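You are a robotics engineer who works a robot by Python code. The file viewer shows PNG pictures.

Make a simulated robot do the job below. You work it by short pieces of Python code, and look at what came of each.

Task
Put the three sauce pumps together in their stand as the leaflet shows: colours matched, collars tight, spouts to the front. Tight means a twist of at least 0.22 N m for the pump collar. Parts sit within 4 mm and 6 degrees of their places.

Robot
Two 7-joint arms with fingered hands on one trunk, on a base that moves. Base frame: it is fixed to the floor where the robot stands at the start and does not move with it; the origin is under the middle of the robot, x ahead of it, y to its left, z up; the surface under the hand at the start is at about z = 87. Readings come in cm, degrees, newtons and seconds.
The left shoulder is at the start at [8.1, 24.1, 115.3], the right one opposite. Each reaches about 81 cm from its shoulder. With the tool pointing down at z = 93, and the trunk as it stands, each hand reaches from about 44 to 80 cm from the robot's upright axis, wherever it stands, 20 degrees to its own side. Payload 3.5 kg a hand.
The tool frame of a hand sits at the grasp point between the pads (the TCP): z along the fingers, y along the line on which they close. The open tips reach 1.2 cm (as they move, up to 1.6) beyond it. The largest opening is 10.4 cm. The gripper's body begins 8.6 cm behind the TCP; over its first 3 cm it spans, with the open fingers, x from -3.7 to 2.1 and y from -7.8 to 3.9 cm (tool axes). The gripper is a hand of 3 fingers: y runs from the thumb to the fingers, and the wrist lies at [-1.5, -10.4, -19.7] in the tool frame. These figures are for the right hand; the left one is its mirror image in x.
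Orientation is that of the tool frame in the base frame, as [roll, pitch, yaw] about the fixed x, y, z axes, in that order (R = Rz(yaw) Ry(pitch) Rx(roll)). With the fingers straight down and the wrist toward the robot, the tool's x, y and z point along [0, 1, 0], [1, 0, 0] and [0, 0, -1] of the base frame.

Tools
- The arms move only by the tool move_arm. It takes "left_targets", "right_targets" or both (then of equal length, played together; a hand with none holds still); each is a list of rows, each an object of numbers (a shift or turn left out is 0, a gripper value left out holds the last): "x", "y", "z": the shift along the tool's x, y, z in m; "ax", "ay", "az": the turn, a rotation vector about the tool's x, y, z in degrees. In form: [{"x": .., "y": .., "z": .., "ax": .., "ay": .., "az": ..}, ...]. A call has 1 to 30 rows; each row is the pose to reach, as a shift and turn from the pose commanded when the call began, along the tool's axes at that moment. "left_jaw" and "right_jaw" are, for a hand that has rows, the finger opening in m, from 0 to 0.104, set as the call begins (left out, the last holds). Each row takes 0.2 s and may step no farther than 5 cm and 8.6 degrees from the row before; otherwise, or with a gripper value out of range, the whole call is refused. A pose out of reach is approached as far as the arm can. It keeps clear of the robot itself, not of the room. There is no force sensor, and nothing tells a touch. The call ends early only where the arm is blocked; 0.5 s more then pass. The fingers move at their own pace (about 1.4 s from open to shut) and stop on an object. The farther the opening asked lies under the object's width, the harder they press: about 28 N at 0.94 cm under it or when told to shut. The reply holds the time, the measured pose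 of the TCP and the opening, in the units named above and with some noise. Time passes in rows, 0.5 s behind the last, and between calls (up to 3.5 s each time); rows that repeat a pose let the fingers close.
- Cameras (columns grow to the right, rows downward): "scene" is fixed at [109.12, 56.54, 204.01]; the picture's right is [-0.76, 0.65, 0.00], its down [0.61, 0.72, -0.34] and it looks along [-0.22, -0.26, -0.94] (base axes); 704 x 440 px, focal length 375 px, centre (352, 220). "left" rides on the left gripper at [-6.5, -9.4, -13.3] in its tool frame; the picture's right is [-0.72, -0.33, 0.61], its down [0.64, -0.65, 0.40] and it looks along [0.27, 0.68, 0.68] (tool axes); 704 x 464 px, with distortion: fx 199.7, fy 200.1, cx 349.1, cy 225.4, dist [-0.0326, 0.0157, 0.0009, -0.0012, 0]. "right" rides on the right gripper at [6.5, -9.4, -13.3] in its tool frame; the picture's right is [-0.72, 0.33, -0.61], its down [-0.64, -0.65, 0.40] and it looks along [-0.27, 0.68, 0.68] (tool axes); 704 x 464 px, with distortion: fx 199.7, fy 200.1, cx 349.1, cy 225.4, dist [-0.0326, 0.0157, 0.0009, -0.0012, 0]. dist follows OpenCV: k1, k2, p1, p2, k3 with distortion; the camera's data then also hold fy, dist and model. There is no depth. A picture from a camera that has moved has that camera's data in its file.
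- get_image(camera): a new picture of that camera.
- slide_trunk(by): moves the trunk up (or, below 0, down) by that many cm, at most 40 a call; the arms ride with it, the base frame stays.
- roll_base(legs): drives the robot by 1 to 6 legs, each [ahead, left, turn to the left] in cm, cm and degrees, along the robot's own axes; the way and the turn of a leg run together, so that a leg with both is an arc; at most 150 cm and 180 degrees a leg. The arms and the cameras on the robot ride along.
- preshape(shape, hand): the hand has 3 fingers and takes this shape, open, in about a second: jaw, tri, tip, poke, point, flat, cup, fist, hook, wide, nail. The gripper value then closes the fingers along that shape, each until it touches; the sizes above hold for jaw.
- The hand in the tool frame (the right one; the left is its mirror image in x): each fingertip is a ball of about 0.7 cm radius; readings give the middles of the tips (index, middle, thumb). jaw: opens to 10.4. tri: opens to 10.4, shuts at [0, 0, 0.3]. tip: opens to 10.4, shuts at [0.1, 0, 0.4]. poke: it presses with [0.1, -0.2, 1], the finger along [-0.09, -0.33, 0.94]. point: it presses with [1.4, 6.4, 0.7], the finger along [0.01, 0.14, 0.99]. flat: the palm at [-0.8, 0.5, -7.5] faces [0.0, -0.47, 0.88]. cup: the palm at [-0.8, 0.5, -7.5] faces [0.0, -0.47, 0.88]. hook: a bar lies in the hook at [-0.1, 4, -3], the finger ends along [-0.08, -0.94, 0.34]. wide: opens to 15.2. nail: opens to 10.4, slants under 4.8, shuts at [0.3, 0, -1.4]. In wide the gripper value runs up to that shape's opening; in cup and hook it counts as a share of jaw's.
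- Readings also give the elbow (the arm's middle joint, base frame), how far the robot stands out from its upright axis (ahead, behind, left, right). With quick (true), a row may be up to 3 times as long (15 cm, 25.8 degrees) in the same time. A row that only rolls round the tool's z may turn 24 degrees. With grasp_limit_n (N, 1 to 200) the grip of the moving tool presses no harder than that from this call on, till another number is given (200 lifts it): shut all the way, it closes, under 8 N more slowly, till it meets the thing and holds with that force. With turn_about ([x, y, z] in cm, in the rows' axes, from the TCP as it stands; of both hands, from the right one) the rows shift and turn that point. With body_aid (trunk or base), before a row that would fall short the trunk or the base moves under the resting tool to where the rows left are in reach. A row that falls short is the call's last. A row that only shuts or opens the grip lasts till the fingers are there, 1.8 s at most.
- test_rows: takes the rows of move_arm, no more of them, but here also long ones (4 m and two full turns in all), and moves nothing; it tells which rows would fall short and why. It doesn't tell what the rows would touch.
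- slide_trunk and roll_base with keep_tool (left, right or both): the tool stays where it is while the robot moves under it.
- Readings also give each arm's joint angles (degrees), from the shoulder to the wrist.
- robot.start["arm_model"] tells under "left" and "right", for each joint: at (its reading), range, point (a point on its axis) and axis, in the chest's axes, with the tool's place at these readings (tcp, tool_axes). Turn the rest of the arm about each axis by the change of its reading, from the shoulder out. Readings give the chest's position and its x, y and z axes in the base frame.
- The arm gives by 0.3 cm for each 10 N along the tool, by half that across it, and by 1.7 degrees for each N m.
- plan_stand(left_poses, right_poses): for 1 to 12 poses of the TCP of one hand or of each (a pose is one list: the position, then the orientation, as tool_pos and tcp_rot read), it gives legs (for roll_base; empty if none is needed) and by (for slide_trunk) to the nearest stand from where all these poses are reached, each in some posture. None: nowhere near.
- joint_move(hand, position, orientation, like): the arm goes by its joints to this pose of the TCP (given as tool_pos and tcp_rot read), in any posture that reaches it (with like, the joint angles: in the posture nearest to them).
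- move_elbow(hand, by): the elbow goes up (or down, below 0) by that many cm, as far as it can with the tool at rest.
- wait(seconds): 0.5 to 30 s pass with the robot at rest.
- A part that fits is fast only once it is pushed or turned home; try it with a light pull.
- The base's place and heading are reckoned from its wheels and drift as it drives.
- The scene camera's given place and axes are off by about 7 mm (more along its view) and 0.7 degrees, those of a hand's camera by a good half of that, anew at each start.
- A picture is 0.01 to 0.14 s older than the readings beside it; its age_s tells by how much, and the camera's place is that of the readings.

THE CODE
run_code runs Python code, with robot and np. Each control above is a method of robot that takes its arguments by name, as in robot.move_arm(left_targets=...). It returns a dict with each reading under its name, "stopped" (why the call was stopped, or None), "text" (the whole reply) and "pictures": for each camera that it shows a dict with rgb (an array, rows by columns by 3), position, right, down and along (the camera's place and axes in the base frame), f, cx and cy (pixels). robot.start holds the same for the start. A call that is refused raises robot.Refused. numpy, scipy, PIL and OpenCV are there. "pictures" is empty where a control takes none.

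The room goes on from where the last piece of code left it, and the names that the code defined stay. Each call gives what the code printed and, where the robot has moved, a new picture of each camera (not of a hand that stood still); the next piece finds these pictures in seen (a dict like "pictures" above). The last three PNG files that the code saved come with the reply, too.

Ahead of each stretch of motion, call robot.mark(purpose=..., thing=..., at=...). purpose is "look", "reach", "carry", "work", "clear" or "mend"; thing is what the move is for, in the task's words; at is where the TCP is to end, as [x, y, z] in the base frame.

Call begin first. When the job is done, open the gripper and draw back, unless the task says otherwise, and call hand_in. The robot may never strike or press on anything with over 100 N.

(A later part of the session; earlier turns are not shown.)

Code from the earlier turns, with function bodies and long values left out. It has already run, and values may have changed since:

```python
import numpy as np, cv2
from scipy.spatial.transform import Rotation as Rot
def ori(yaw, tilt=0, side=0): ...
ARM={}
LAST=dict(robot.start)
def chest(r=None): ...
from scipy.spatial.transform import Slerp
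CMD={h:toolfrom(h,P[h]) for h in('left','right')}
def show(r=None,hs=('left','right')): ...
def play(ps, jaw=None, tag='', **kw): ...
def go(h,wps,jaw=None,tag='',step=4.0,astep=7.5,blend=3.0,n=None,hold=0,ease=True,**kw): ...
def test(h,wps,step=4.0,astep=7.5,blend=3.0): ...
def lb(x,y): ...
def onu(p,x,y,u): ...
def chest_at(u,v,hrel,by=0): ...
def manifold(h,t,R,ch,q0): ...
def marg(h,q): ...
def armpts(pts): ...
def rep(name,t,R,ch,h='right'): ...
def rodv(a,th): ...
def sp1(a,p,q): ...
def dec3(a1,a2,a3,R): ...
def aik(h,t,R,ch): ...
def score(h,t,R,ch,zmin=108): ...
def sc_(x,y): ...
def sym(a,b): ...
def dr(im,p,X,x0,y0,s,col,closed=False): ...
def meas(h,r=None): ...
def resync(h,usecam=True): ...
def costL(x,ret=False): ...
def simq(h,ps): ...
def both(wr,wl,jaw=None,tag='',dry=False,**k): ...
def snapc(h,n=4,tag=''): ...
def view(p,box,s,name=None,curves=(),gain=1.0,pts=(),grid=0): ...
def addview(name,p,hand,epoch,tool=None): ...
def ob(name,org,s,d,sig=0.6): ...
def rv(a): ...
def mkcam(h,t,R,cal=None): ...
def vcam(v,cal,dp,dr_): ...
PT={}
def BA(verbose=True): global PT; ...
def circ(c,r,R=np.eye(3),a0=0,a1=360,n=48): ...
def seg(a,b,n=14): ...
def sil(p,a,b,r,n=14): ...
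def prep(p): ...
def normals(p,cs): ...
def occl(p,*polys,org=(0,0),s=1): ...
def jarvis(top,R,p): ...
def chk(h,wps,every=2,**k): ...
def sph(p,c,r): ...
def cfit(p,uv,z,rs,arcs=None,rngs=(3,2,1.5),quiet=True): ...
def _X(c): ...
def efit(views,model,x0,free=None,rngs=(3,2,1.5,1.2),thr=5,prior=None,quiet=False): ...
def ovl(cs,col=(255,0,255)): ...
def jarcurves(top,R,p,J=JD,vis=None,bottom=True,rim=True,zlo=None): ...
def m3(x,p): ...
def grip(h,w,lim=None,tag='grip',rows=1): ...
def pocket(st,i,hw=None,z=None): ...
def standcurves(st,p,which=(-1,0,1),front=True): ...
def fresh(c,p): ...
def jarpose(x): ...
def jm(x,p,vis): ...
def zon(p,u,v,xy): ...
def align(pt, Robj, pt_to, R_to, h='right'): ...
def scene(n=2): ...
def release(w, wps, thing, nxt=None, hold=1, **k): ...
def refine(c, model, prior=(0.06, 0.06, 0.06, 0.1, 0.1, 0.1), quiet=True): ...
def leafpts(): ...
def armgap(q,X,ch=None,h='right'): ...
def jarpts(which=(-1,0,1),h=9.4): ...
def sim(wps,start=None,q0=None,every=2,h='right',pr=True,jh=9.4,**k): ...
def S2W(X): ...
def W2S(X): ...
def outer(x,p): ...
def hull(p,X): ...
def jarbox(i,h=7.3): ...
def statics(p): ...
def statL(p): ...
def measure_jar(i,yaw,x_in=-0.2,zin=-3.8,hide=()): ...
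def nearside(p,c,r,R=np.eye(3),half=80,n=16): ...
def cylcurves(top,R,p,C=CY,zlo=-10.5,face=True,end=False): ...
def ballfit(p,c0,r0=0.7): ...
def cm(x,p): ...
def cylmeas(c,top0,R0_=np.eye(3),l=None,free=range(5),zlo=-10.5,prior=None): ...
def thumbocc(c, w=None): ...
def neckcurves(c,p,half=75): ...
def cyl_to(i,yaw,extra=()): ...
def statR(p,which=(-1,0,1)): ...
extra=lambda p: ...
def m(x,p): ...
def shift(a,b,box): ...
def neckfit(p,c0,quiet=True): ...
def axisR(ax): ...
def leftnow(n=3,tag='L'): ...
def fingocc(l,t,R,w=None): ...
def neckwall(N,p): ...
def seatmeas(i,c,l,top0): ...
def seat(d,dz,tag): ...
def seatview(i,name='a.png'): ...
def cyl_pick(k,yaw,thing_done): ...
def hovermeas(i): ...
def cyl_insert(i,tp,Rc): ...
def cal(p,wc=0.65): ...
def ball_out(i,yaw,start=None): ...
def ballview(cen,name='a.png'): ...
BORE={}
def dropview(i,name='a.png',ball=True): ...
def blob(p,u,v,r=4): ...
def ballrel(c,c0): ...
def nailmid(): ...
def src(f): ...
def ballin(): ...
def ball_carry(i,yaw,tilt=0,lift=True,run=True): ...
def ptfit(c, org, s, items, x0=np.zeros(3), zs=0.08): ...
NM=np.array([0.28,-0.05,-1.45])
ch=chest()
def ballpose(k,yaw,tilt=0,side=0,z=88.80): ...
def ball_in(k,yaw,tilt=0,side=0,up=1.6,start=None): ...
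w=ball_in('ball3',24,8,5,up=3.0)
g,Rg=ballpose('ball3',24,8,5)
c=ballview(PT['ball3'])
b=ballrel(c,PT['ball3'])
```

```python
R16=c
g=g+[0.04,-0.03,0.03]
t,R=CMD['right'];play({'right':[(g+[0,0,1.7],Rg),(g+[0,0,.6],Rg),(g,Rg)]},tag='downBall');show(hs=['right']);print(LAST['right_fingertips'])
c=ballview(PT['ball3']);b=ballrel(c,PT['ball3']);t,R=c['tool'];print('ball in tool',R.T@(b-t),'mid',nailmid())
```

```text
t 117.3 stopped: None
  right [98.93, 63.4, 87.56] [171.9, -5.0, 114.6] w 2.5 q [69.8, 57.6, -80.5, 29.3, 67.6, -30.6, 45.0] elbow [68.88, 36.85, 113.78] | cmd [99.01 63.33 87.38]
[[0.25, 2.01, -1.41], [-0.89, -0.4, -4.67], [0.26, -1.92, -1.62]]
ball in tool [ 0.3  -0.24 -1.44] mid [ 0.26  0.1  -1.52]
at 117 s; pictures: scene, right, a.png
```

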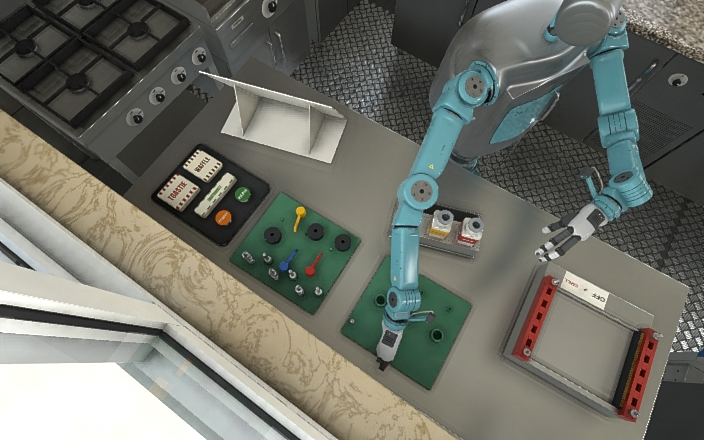

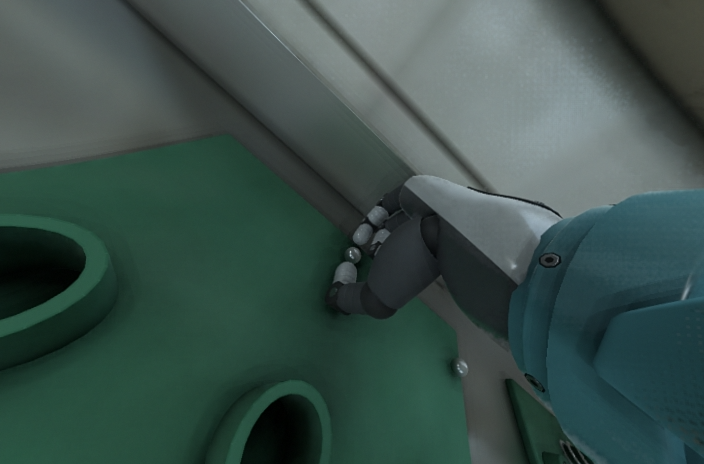

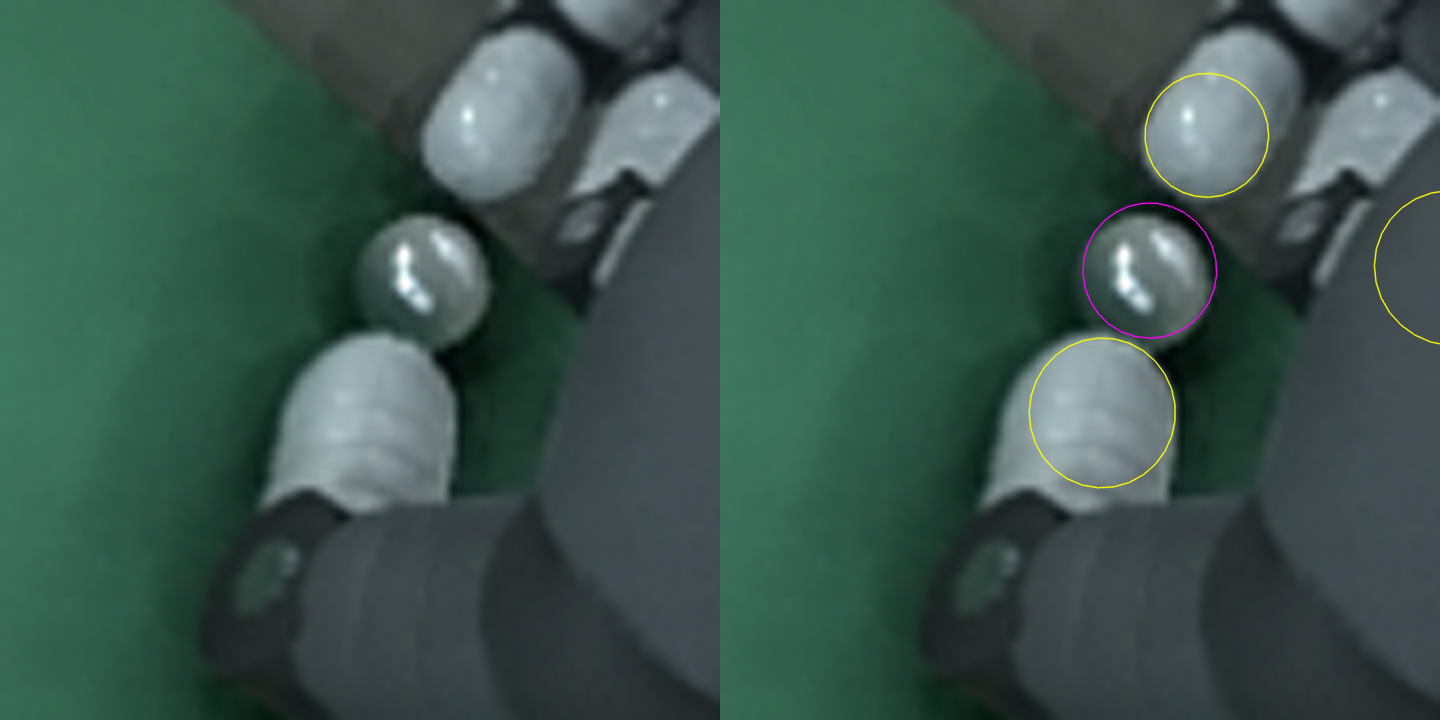

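```python
R17=c
grip('right',0,5);print(LAST['right_grip_width'],LAST['right_fingertips'])
g,Rg=CMD['right'];e=BORE[0]+[0,0,-0.3]
if LAST['right_grip_width']>0.6:
    robot.mark(purpose='carry',thing='valve ball',at=e.tolist())
    play({'right':[(g+[0,0,.8],Rg),(g+[0,0,1.6],Rg)]},tag='liftBall');print(LAST['right_grip_width'],LAST['right_fingertips'])
t,R=CMD['right'];c=ballview(t+R@ballin()[0])
```

```text
0.87 [[0.27, 1.08, -1.31], [-0.89, -0.35, -5.15], [0.38, -1.41, -1.67]]
0.79 [[0.41, 1.12, -1.32], [-0.87, -0.26, -5.61], [0.31, -1.3, -1.5]]
at 120 s; pictures: scene, right, a.png
```

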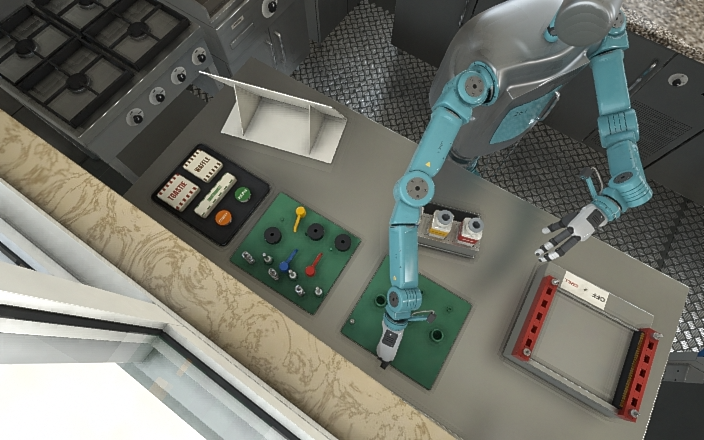

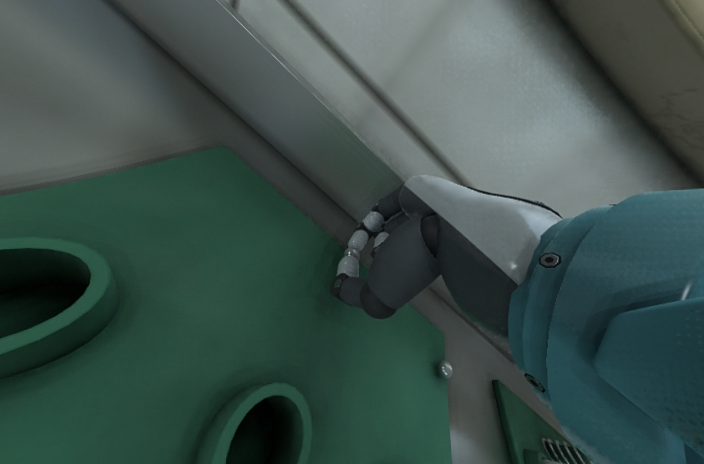

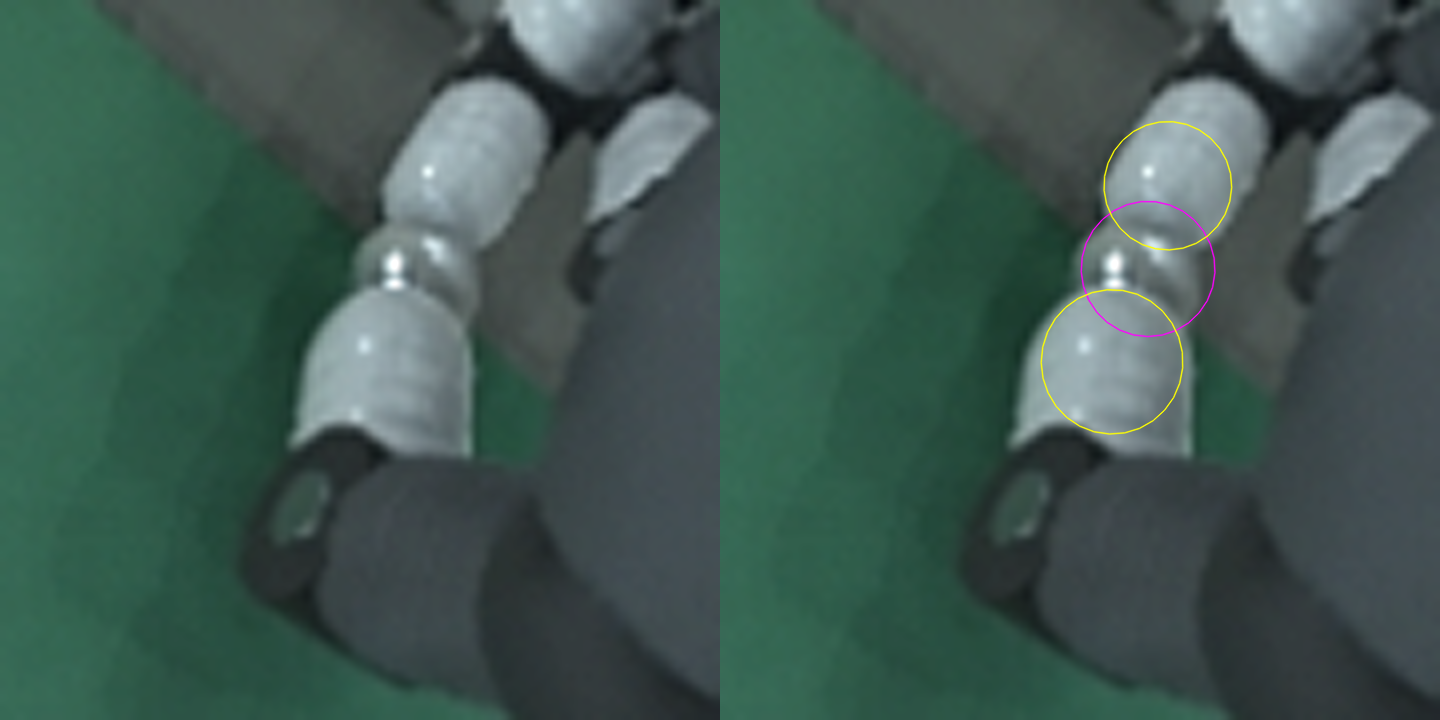

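```python
def ballin():
    I,M,T=np.array(LAST['right_fingertips']);return np.array([0.32,(I[1]+T[1])/2-0.03,-1.36]),np.linalg.norm(I-T)/2
ball_carry(0,100,lift=False)
```

```text
ball in tool [ 0.32 -0.12 -1.36] 1.214372265822964
rows 14 max err 0.01 min leaf 6.3 min jars 5.2 min margin 8.0 q end [ 85. 120. -80. 136.  98. -50.  -5.]
17 every row is in reach
t 123.5 stopped: None
  right [63.19, 45.97, 103.72] [-179.8, -0.2, -170.1] w 0.83 q [88.4, 119.6, -80.9, 136.9, 96.6, -51.7, -3.8] elbow [67.14, 7.89, 124.15] | cmd [ 63.4   45.72 103.69]
[[0.35, 1.01, -1.4], [-0.87, -0.26, -5.61], [0.31, -1.3, -1.5]] (array([ 0.32, -0.18, -1.36]), np.float64(1.156254729720056))
  left drift [-0.    0.02 -0.03 -0.02 -0.01  0.  ] 6
ball-bore [-0.07  0.03  1.06]
at 123 s; pictures: scene, right, a.png
```

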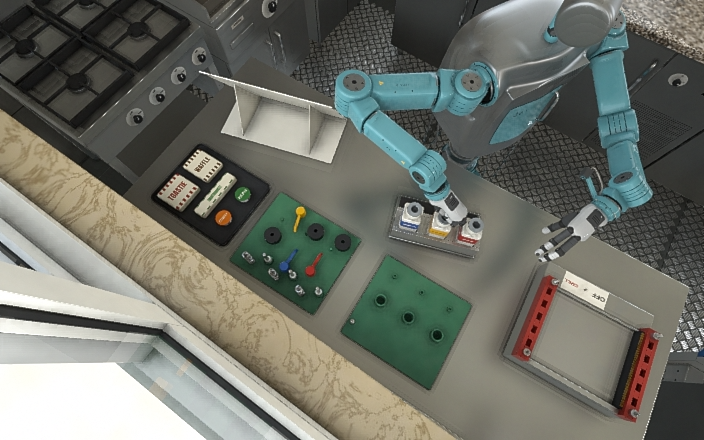

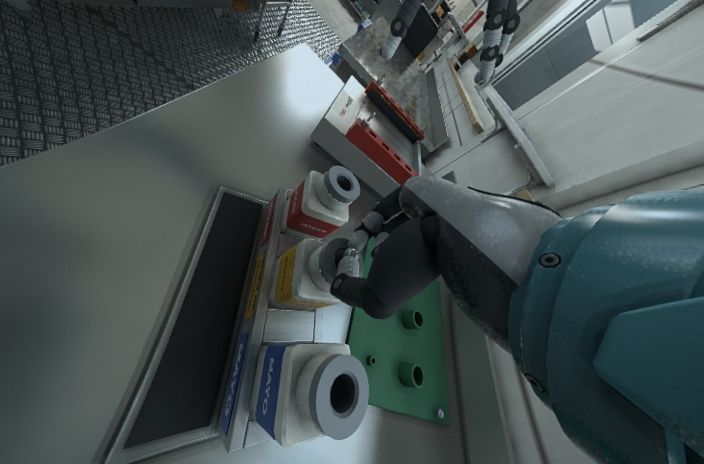

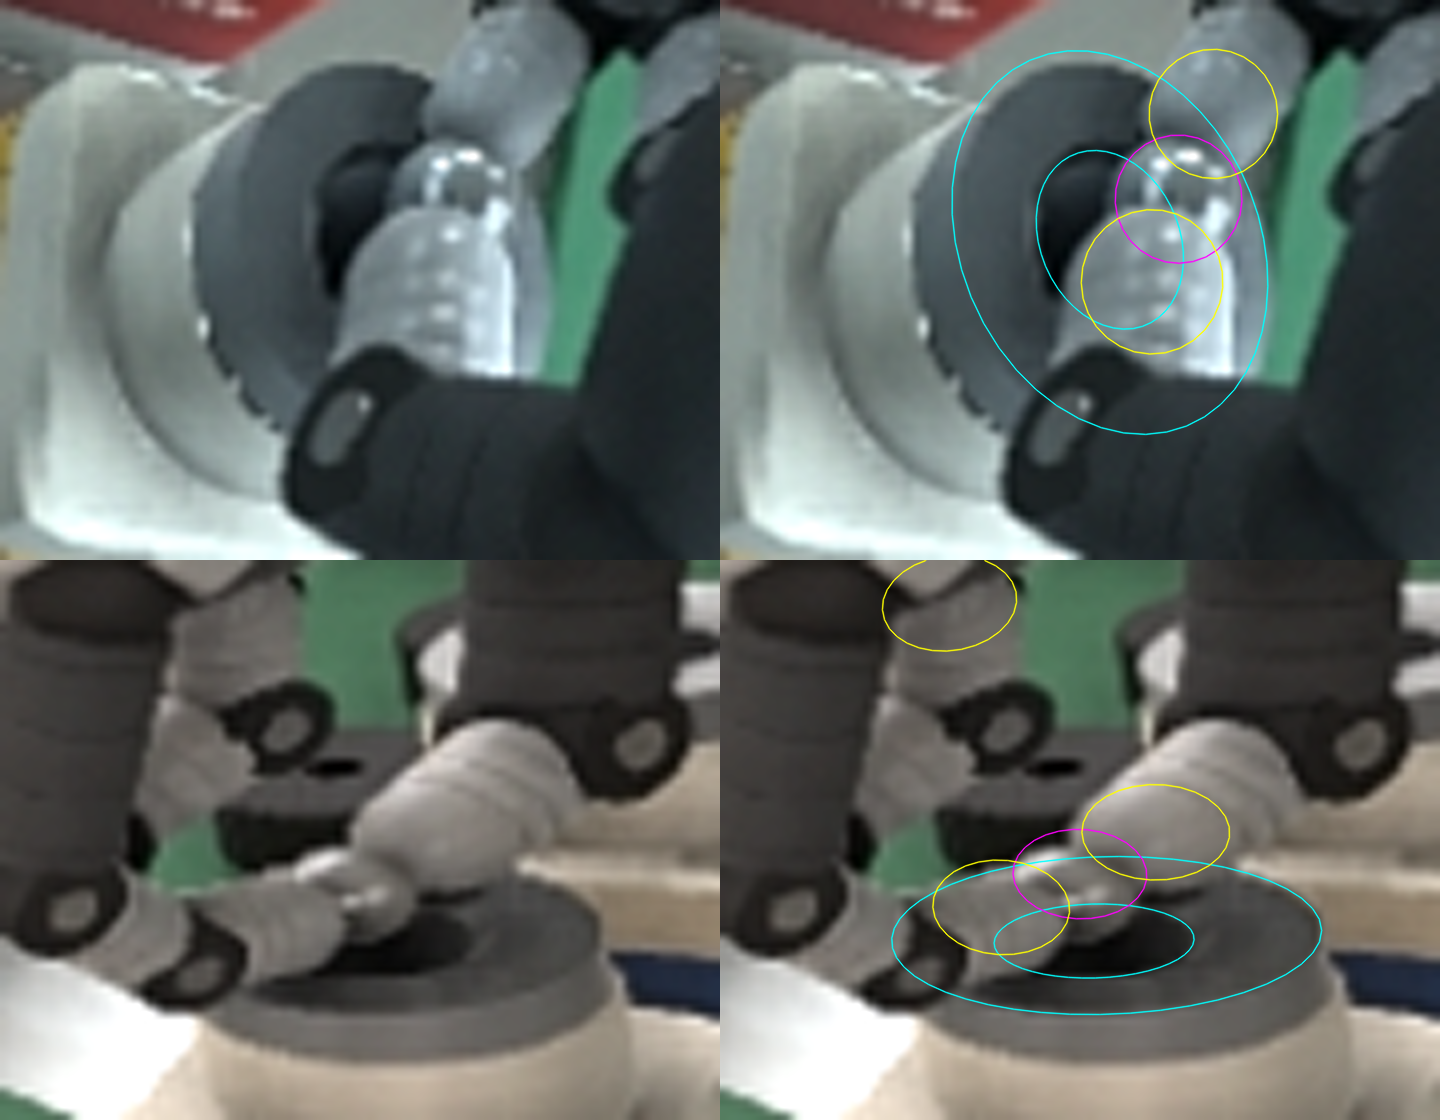

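```python
t,R=CMD['right']
robot.mark(purpose='clear',thing='valve ball',at=[float(a) for a in t])
r=play({'right':[(t,R)]},{'right':2.4},'release')
dropview(0,ball=False)
for y in (45,60,70):
    w=ball_in('ball2',y,0,0,up=0);sim(w,pr=False,jh=10.1)
for y in (105,115,125):
    e=BORE[-1]+[0,0,1.05]-ori(y)@[.32,-.15,-1.36];sim([(e+[0,0,3],ori(y)),(e,ori(y))],pr=False,jh=10.1)
```

```text
left drift [ 0.    0.01 -0.03 -0.02  0.01 -0.  ] 6
ball-bore [-0.1   0.22  1.06]
rows 14 max err 0.02 min leaf 5.6 min jars 8.0 min margin 8.0 q end [ 68.  74. -92.  32. 126. -32. -22.]
rows 14 max err 0.92 min leaf 5.6 min jars 3.7 min margin 3.0 q end [  66.   64. -101.    7.  161.  -48.  -59.]
rows 14 max err 2.35 min leaf 5.6 min jars 3.5 min margin 1.0 q end [ 65.  64. -99.   5. 163. -54. -71.]
rows 5 max err 0.0 min leaf 4.6 min jars 15.1 min margin 9.0 q end [ 94. 133. -86. 127. 114. -60. -37.]
rows 5 max err 0.01 min leaf 4.0 min jars 15.0 min margin 9.0 q end [ 95. 130. -86. 123. 119. -65. -48.]
rows 6 max err 0.0 min leaf 3.6 min jars 14.8 min margin 9.0 q end [ 96. 126. -87. 119. 122. -70. -58.]
at 125 s; pictures: scene, right, a.png
```

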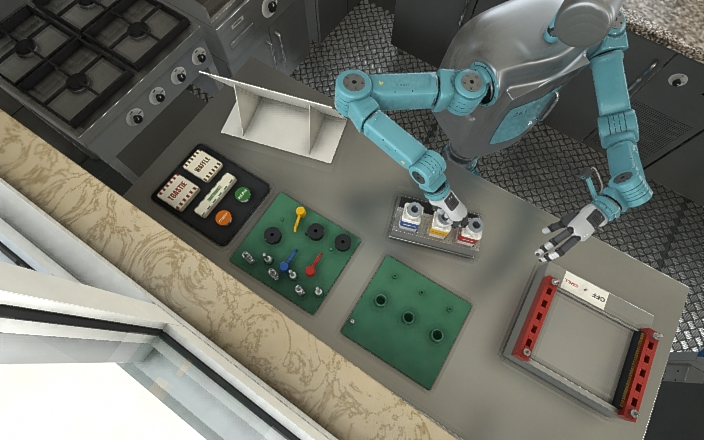

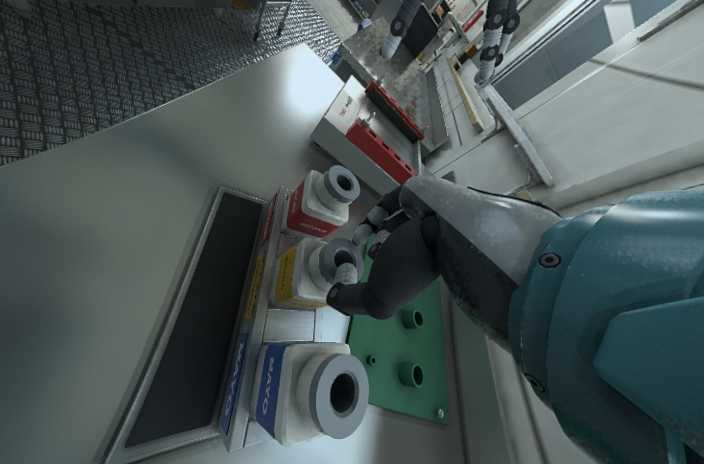

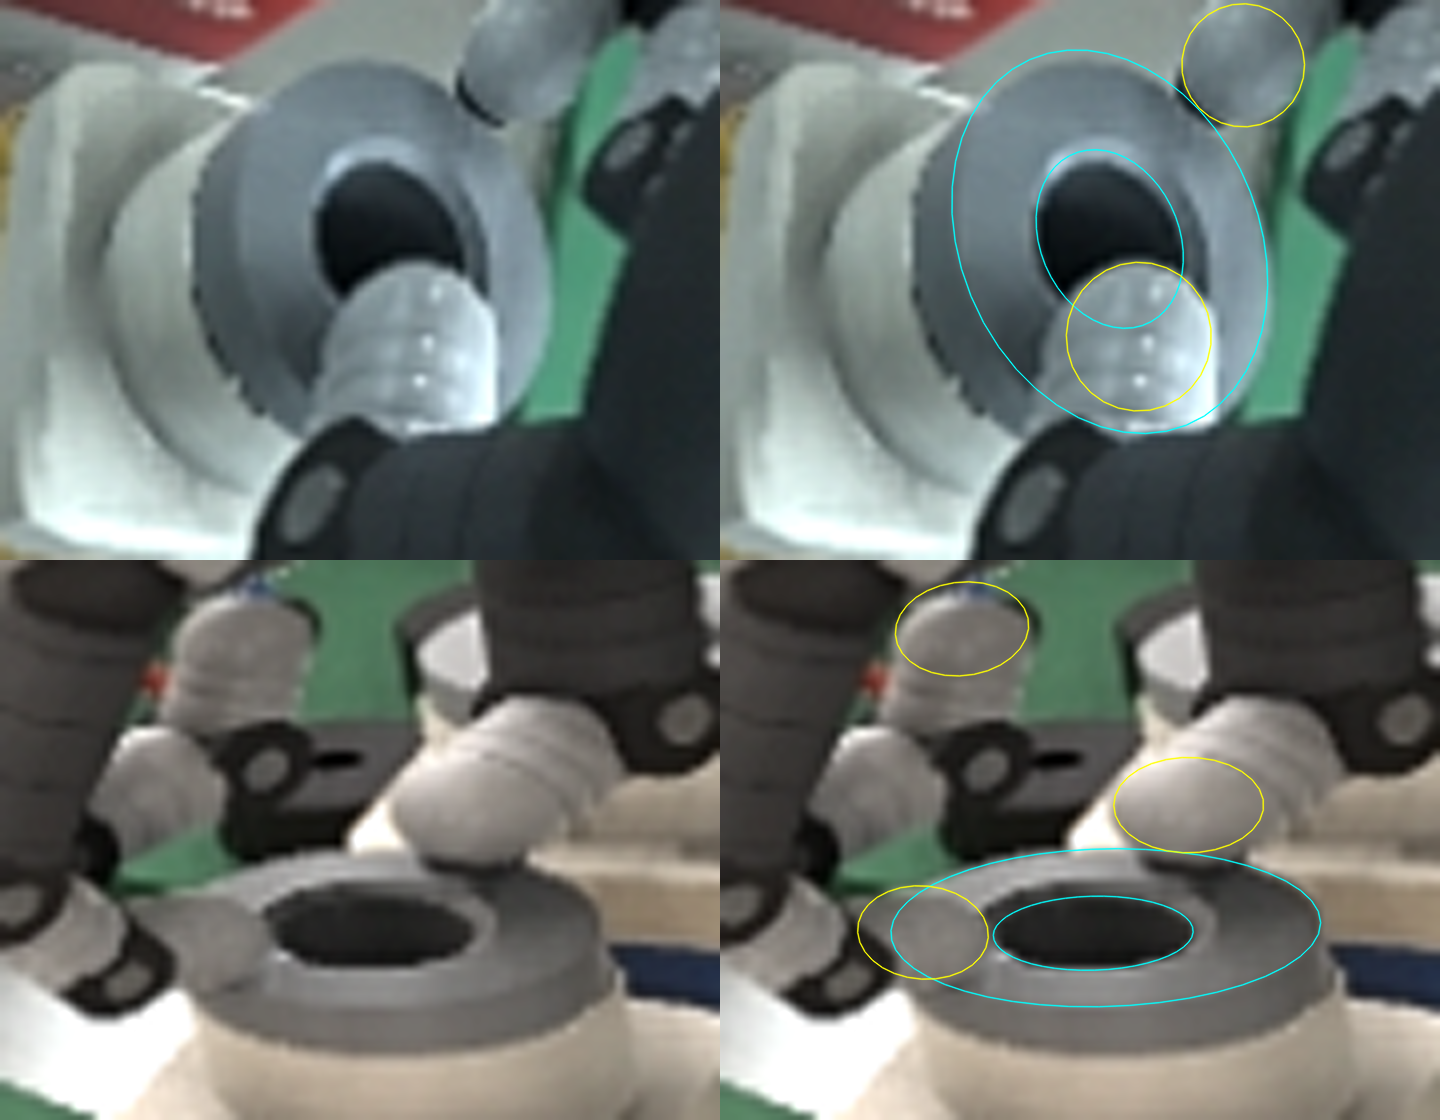

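```python
w=ball_in('ball2',36,4,0,up=0);p_,q_=sim(w,pr=False,jh=10.1)
for y in (85,100,115):
    Rp=ori(y);e=BORE[-1]+[0,0,1.05]-Rp@[.32,-.15,-1.36];d=(p_[0]-e)*[1,1,0];d/=np.linalg.norm(d)
    sim([(p_[0]+[0,0,6.6],p_[1]),(e+d*10+[0,0,4.0],Slerp([0,1],Rot.from_matrix([p_[1],Rp]))(0.75).as_matrix()),(e+[0,0,2.6],Rp),(e,Rp)],start=p_,q0=q_,pr=False,jh=10.1)
w=ball_in('ball2',36,4,0,up=2.5);g,Rg=ballpose('ball2',36,4,0)
if test('right',w+[(g,Rg)]):
    robot.mark(purpose='reach',thing='valve ball',at=g.tolist())
    go('right',w,tag='toBall2',hold=1);show(hs=['right'])
    c=ballview(PT['ball2']);b=ballrel(c,PT['ball2']);print(b,b-PT['ball2'],c['tool'][0]-CMD['right'][0]);R18=c
```

```text
rows 15 max err 0.02 min leaf 5.6 min jars 11.1 min margin 8.0 q end [ 71.  79. -98.  46. 102. -22.  13.]
rows 13 max err 0.01 min leaf 5.3 min jars 12.2 min margin 9.0 q end [ 94. 137. -86. 135.  99. -54.  -9.]
rows 13 max err 0.01 min leaf 4.1 min jars 12.2 min margin 13.0 q end [ 96. 134. -87. 129. 109. -59. -30.]
rows 14 max err 0.01 min leaf 3.2 min jars 12.2 min margin 17.0 q end [ 98. 130. -87. 123. 117. -66. -47.]
15 every row is in reach
t 127.9 stopped: None
  right [101.31, 49.64, 89.79] [176.3, -0.1, 126.1] w 2.45 q [71.4, 82.5, -92.3, 50.6, 94.1, -27.0, 16.6] elbow [72.32, 25.58, 118.92] | cmd [101.34  49.84  89.86]
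[100.86  50.01  88.84] [-0.2   0.04 -0.  ] [-0.03 -0.05 -0.02]
at 128 s; pictures: scene, right, a.png
```

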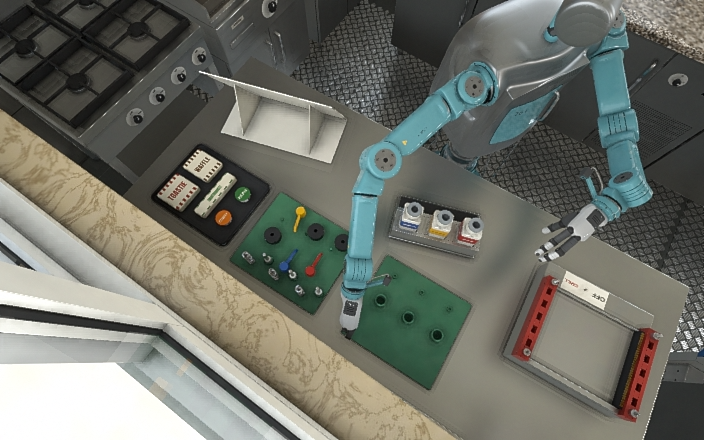

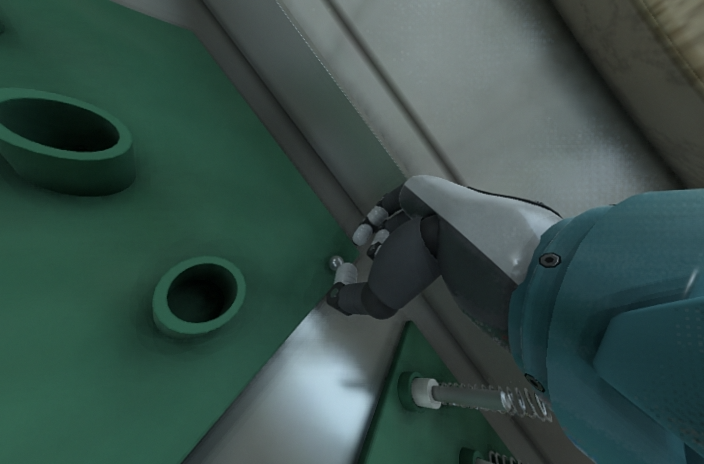

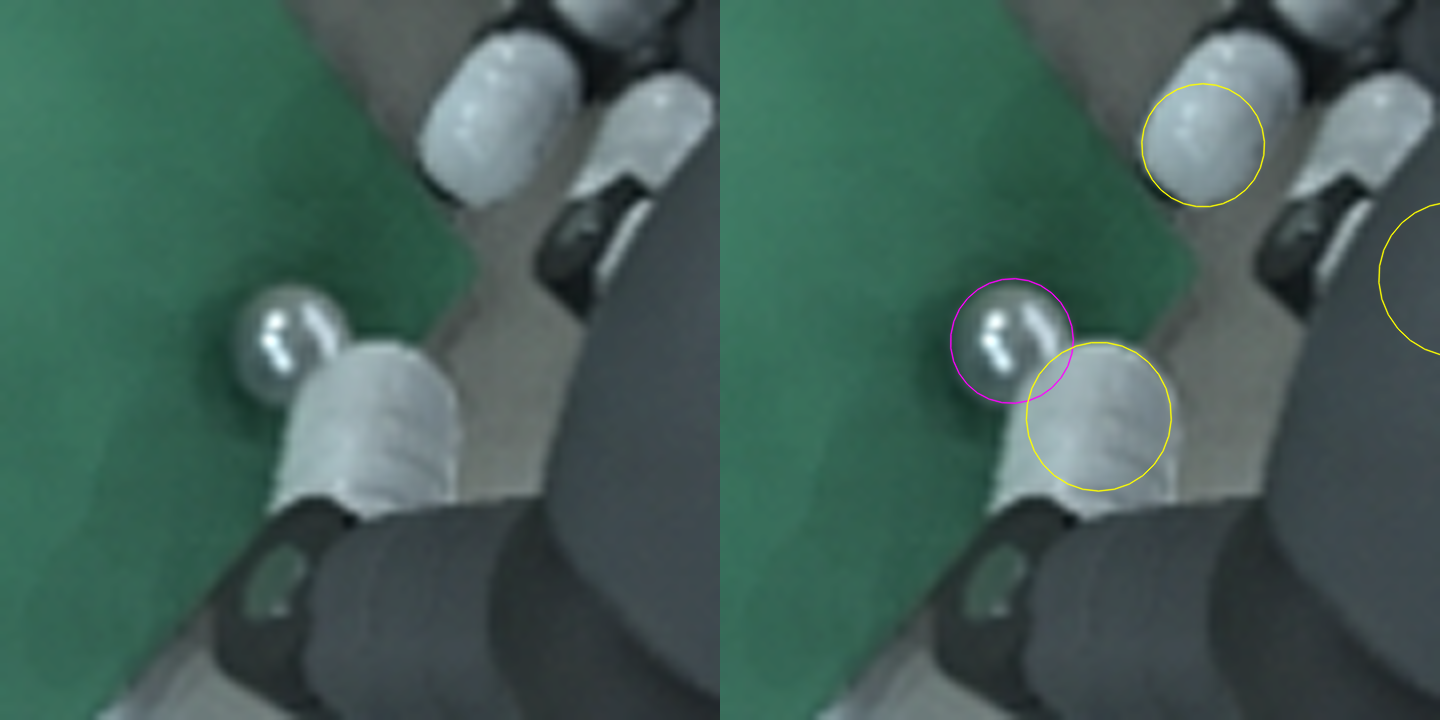

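```python
g=g+[-0.15,0.06,-0.02]
play({'right':[(g+[0,0,1.4],Rg),(g+[0,0,.5],Rg),(g,Rg)]},tag='downBall');show(hs=['right']);print(LAST['right_fingertips'])
c=ballview(b);b=ballrel(c,b);t,R=c['tool'];bt=R.T@(b-t);print('ball in tool',bt,'mid',nailmid());R19=c
if abs(bt[0]-0.3)<0.12 and abs(bt[1]+0.05)<0.35:
    grip('right',0,5);print(LAST['right_grip_width'],LAST['right_fingertips'])
    if LAST['right_grip_width']>0.6:
        robot.mark(purpose='carry',thing='valve ball',at=(BORE[-1]+[0,0,-0.3]).tolist())
        play({'right':[(g+[0,0,.8],Rg),(g+[0,0,1.6],Rg)]},tag='liftBall');print(LAST['right_grip_width'],LAST['right_fingertips'])
    t,R=CMD['right'];c=ballview(t+R@ballin()[0],'b.png')
```

```text
t 128.9 stopped: None
  right [101.22, 49.8, 87.34] [176.2, -0.1, 126.1] w 2.46 q [67.2, 79.7, -92.5, 47.1, 98.9, -23.5, 14.0] elbow [72.18, 26.34, 117.51] | cmd [101.19  49.9   87.34]
[[0.16, 2.01, -1.25], [-0.98, -0.46, -4.66], [0.21, -1.89, -1.49]]
ball in tool [ 0.26 -0.16 -1.53] mid [ 0.18  0.12 -1.37]
0.87 [[0.38, 1.16, -1.3], [-0.91, -0.38, -5.18], [0.26, -1.42, -1.65]]
0.88 [[0.38, 1.16, -1.3], [-0.92, -0.31, -5.68], [0.28, -1.27, -1.54]]
at 131 s; pictures: scene, right, a.png, b.png
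```

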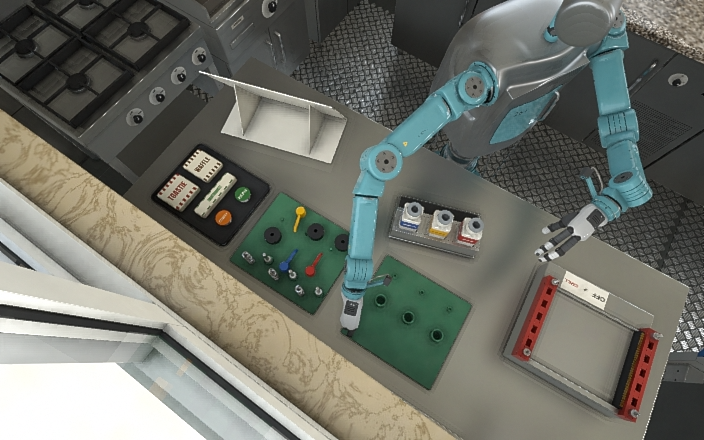

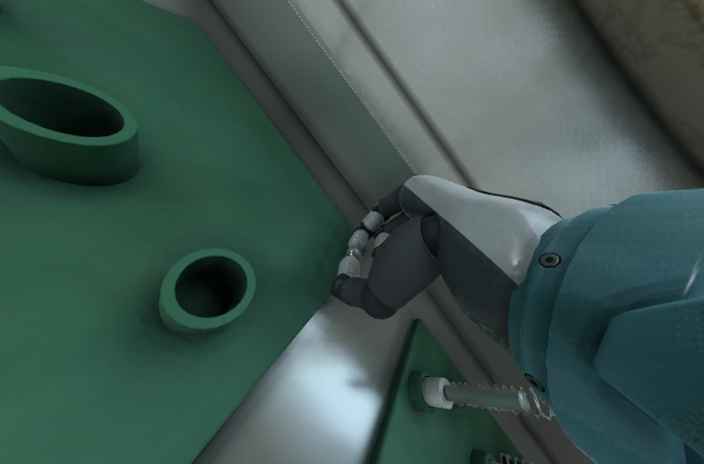

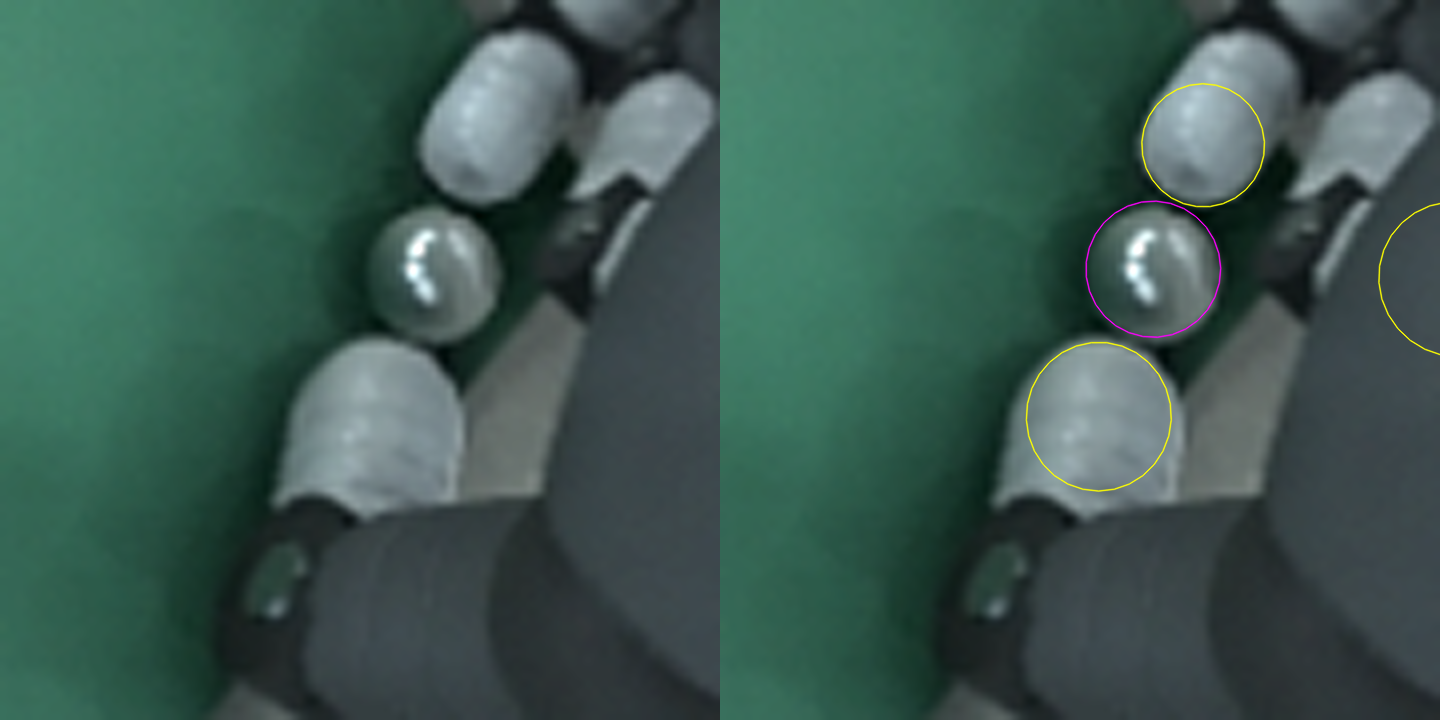

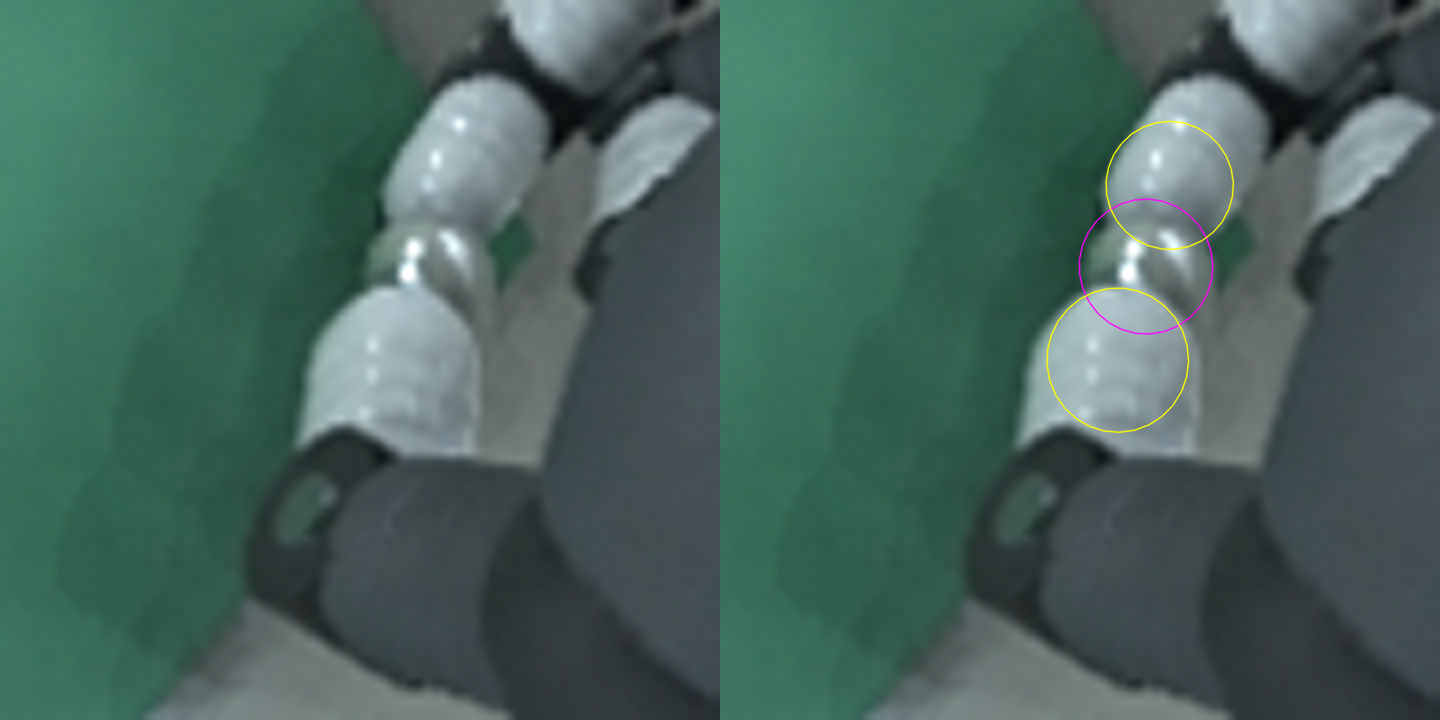

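```python
R20=c
ball_carry(-1,88,lift=False)
print('leaf gap',armgap(np.array(LAST['right_joint angles']),leafpts()))
```

```text
ball in tool [ 0.32 -0.09 -1.36] 1.2219349409849936
rows 13 max err 0.01 min leaf 6.8 min jars 13.0 min margin 9.0 q end [ 89. 137. -85. 135. 103. -51. -14.]
16 every row is in reach
t 134.6 stopped: None
  right [68.4, 38.13, 103.52] [179.8, 0.1, 177.9] w 0.94 q [93.7, 136.9, -86.1, 134.9, 100.7, -53.4, -13.3] elbow [60.73, 0.88, 122.98] | cmd [ 68.66  38.19 103.65]
[[0.3, 1.06, -1.35], [-0.83, -0.36, -5.45], [0.17, -1.4, -1.47]] (array([ 0.32, -0.2 , -1.36]), np.float64(1.2331767918672487))
  left drift [ 0.03  0.   -0.03 -0.01  0.03  0.  ] 7
ball-bore [-0.11 -0.13  1.01]
leaf gap 5.48490653449906
at 135 s; pictures: scene, right, a.png
```

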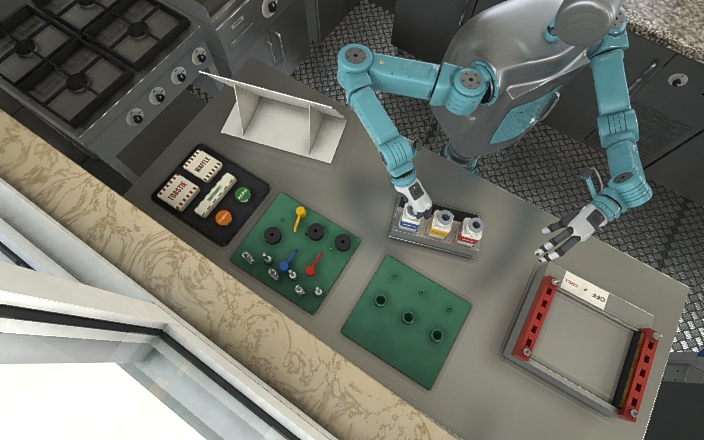

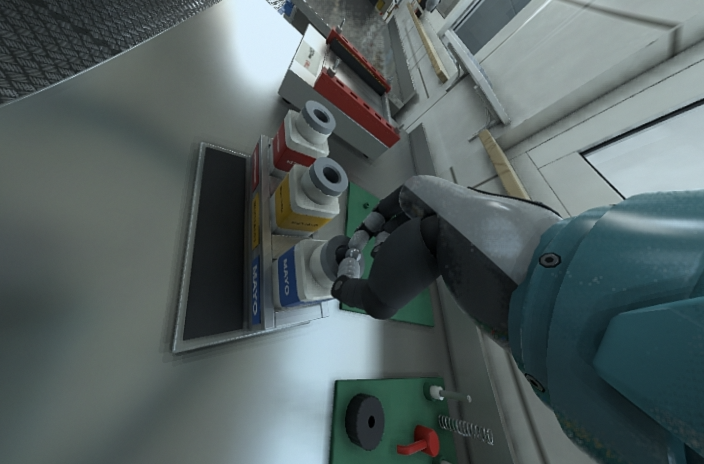

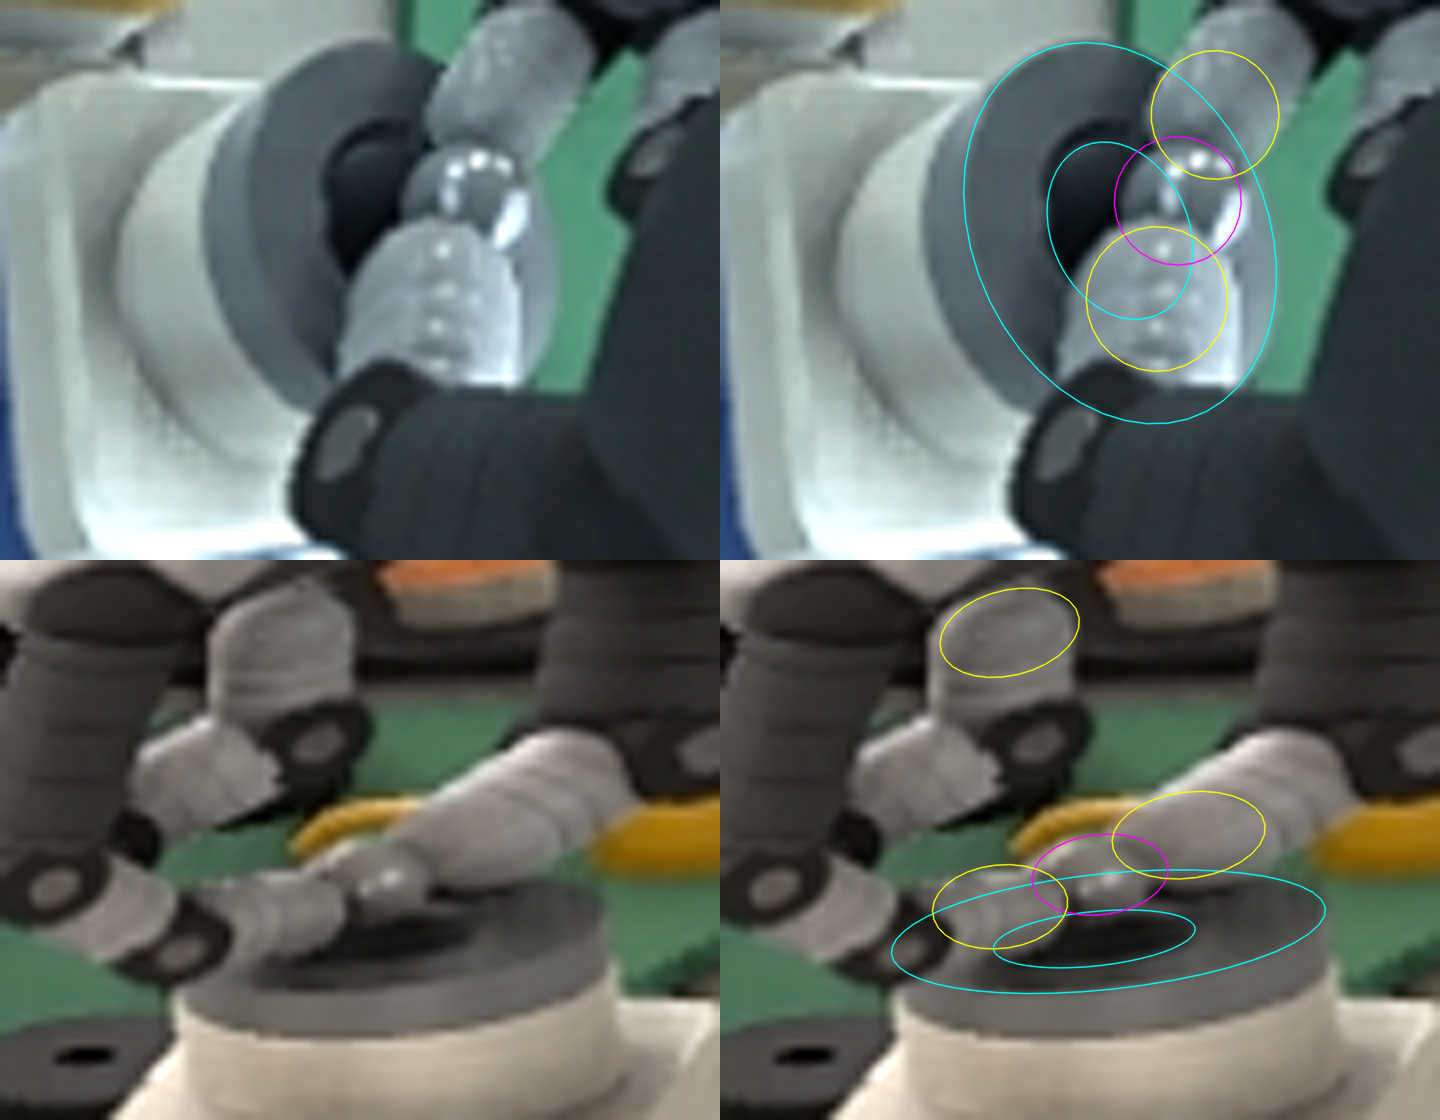

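```python
t,R=CMD['right']
robot.mark(purpose='clear',thing='valve ball',at=[float(a) for a in t])
r=play({'right':[(t,R)]},{'right':2.4},'release')
dropview(-1,ball=False)
R21=cal(snapc('right',5,'R21'));L21=leftnow(5);S21=scene(4)
view(R21,(330,360,530,464),6,'b.png',[],1.5,grid=10);
```

```text
left drift [ 0.01  0.   -0.03 -0.01  0.02  0.  ] 7
ball-bore [-0.1   0.04  1.02]
  left drift [ 0.01  0.   -0.03 -0.01  0.02  0.  ] 7
at 136 s; pictures: scene, right, a.png, b.png
```

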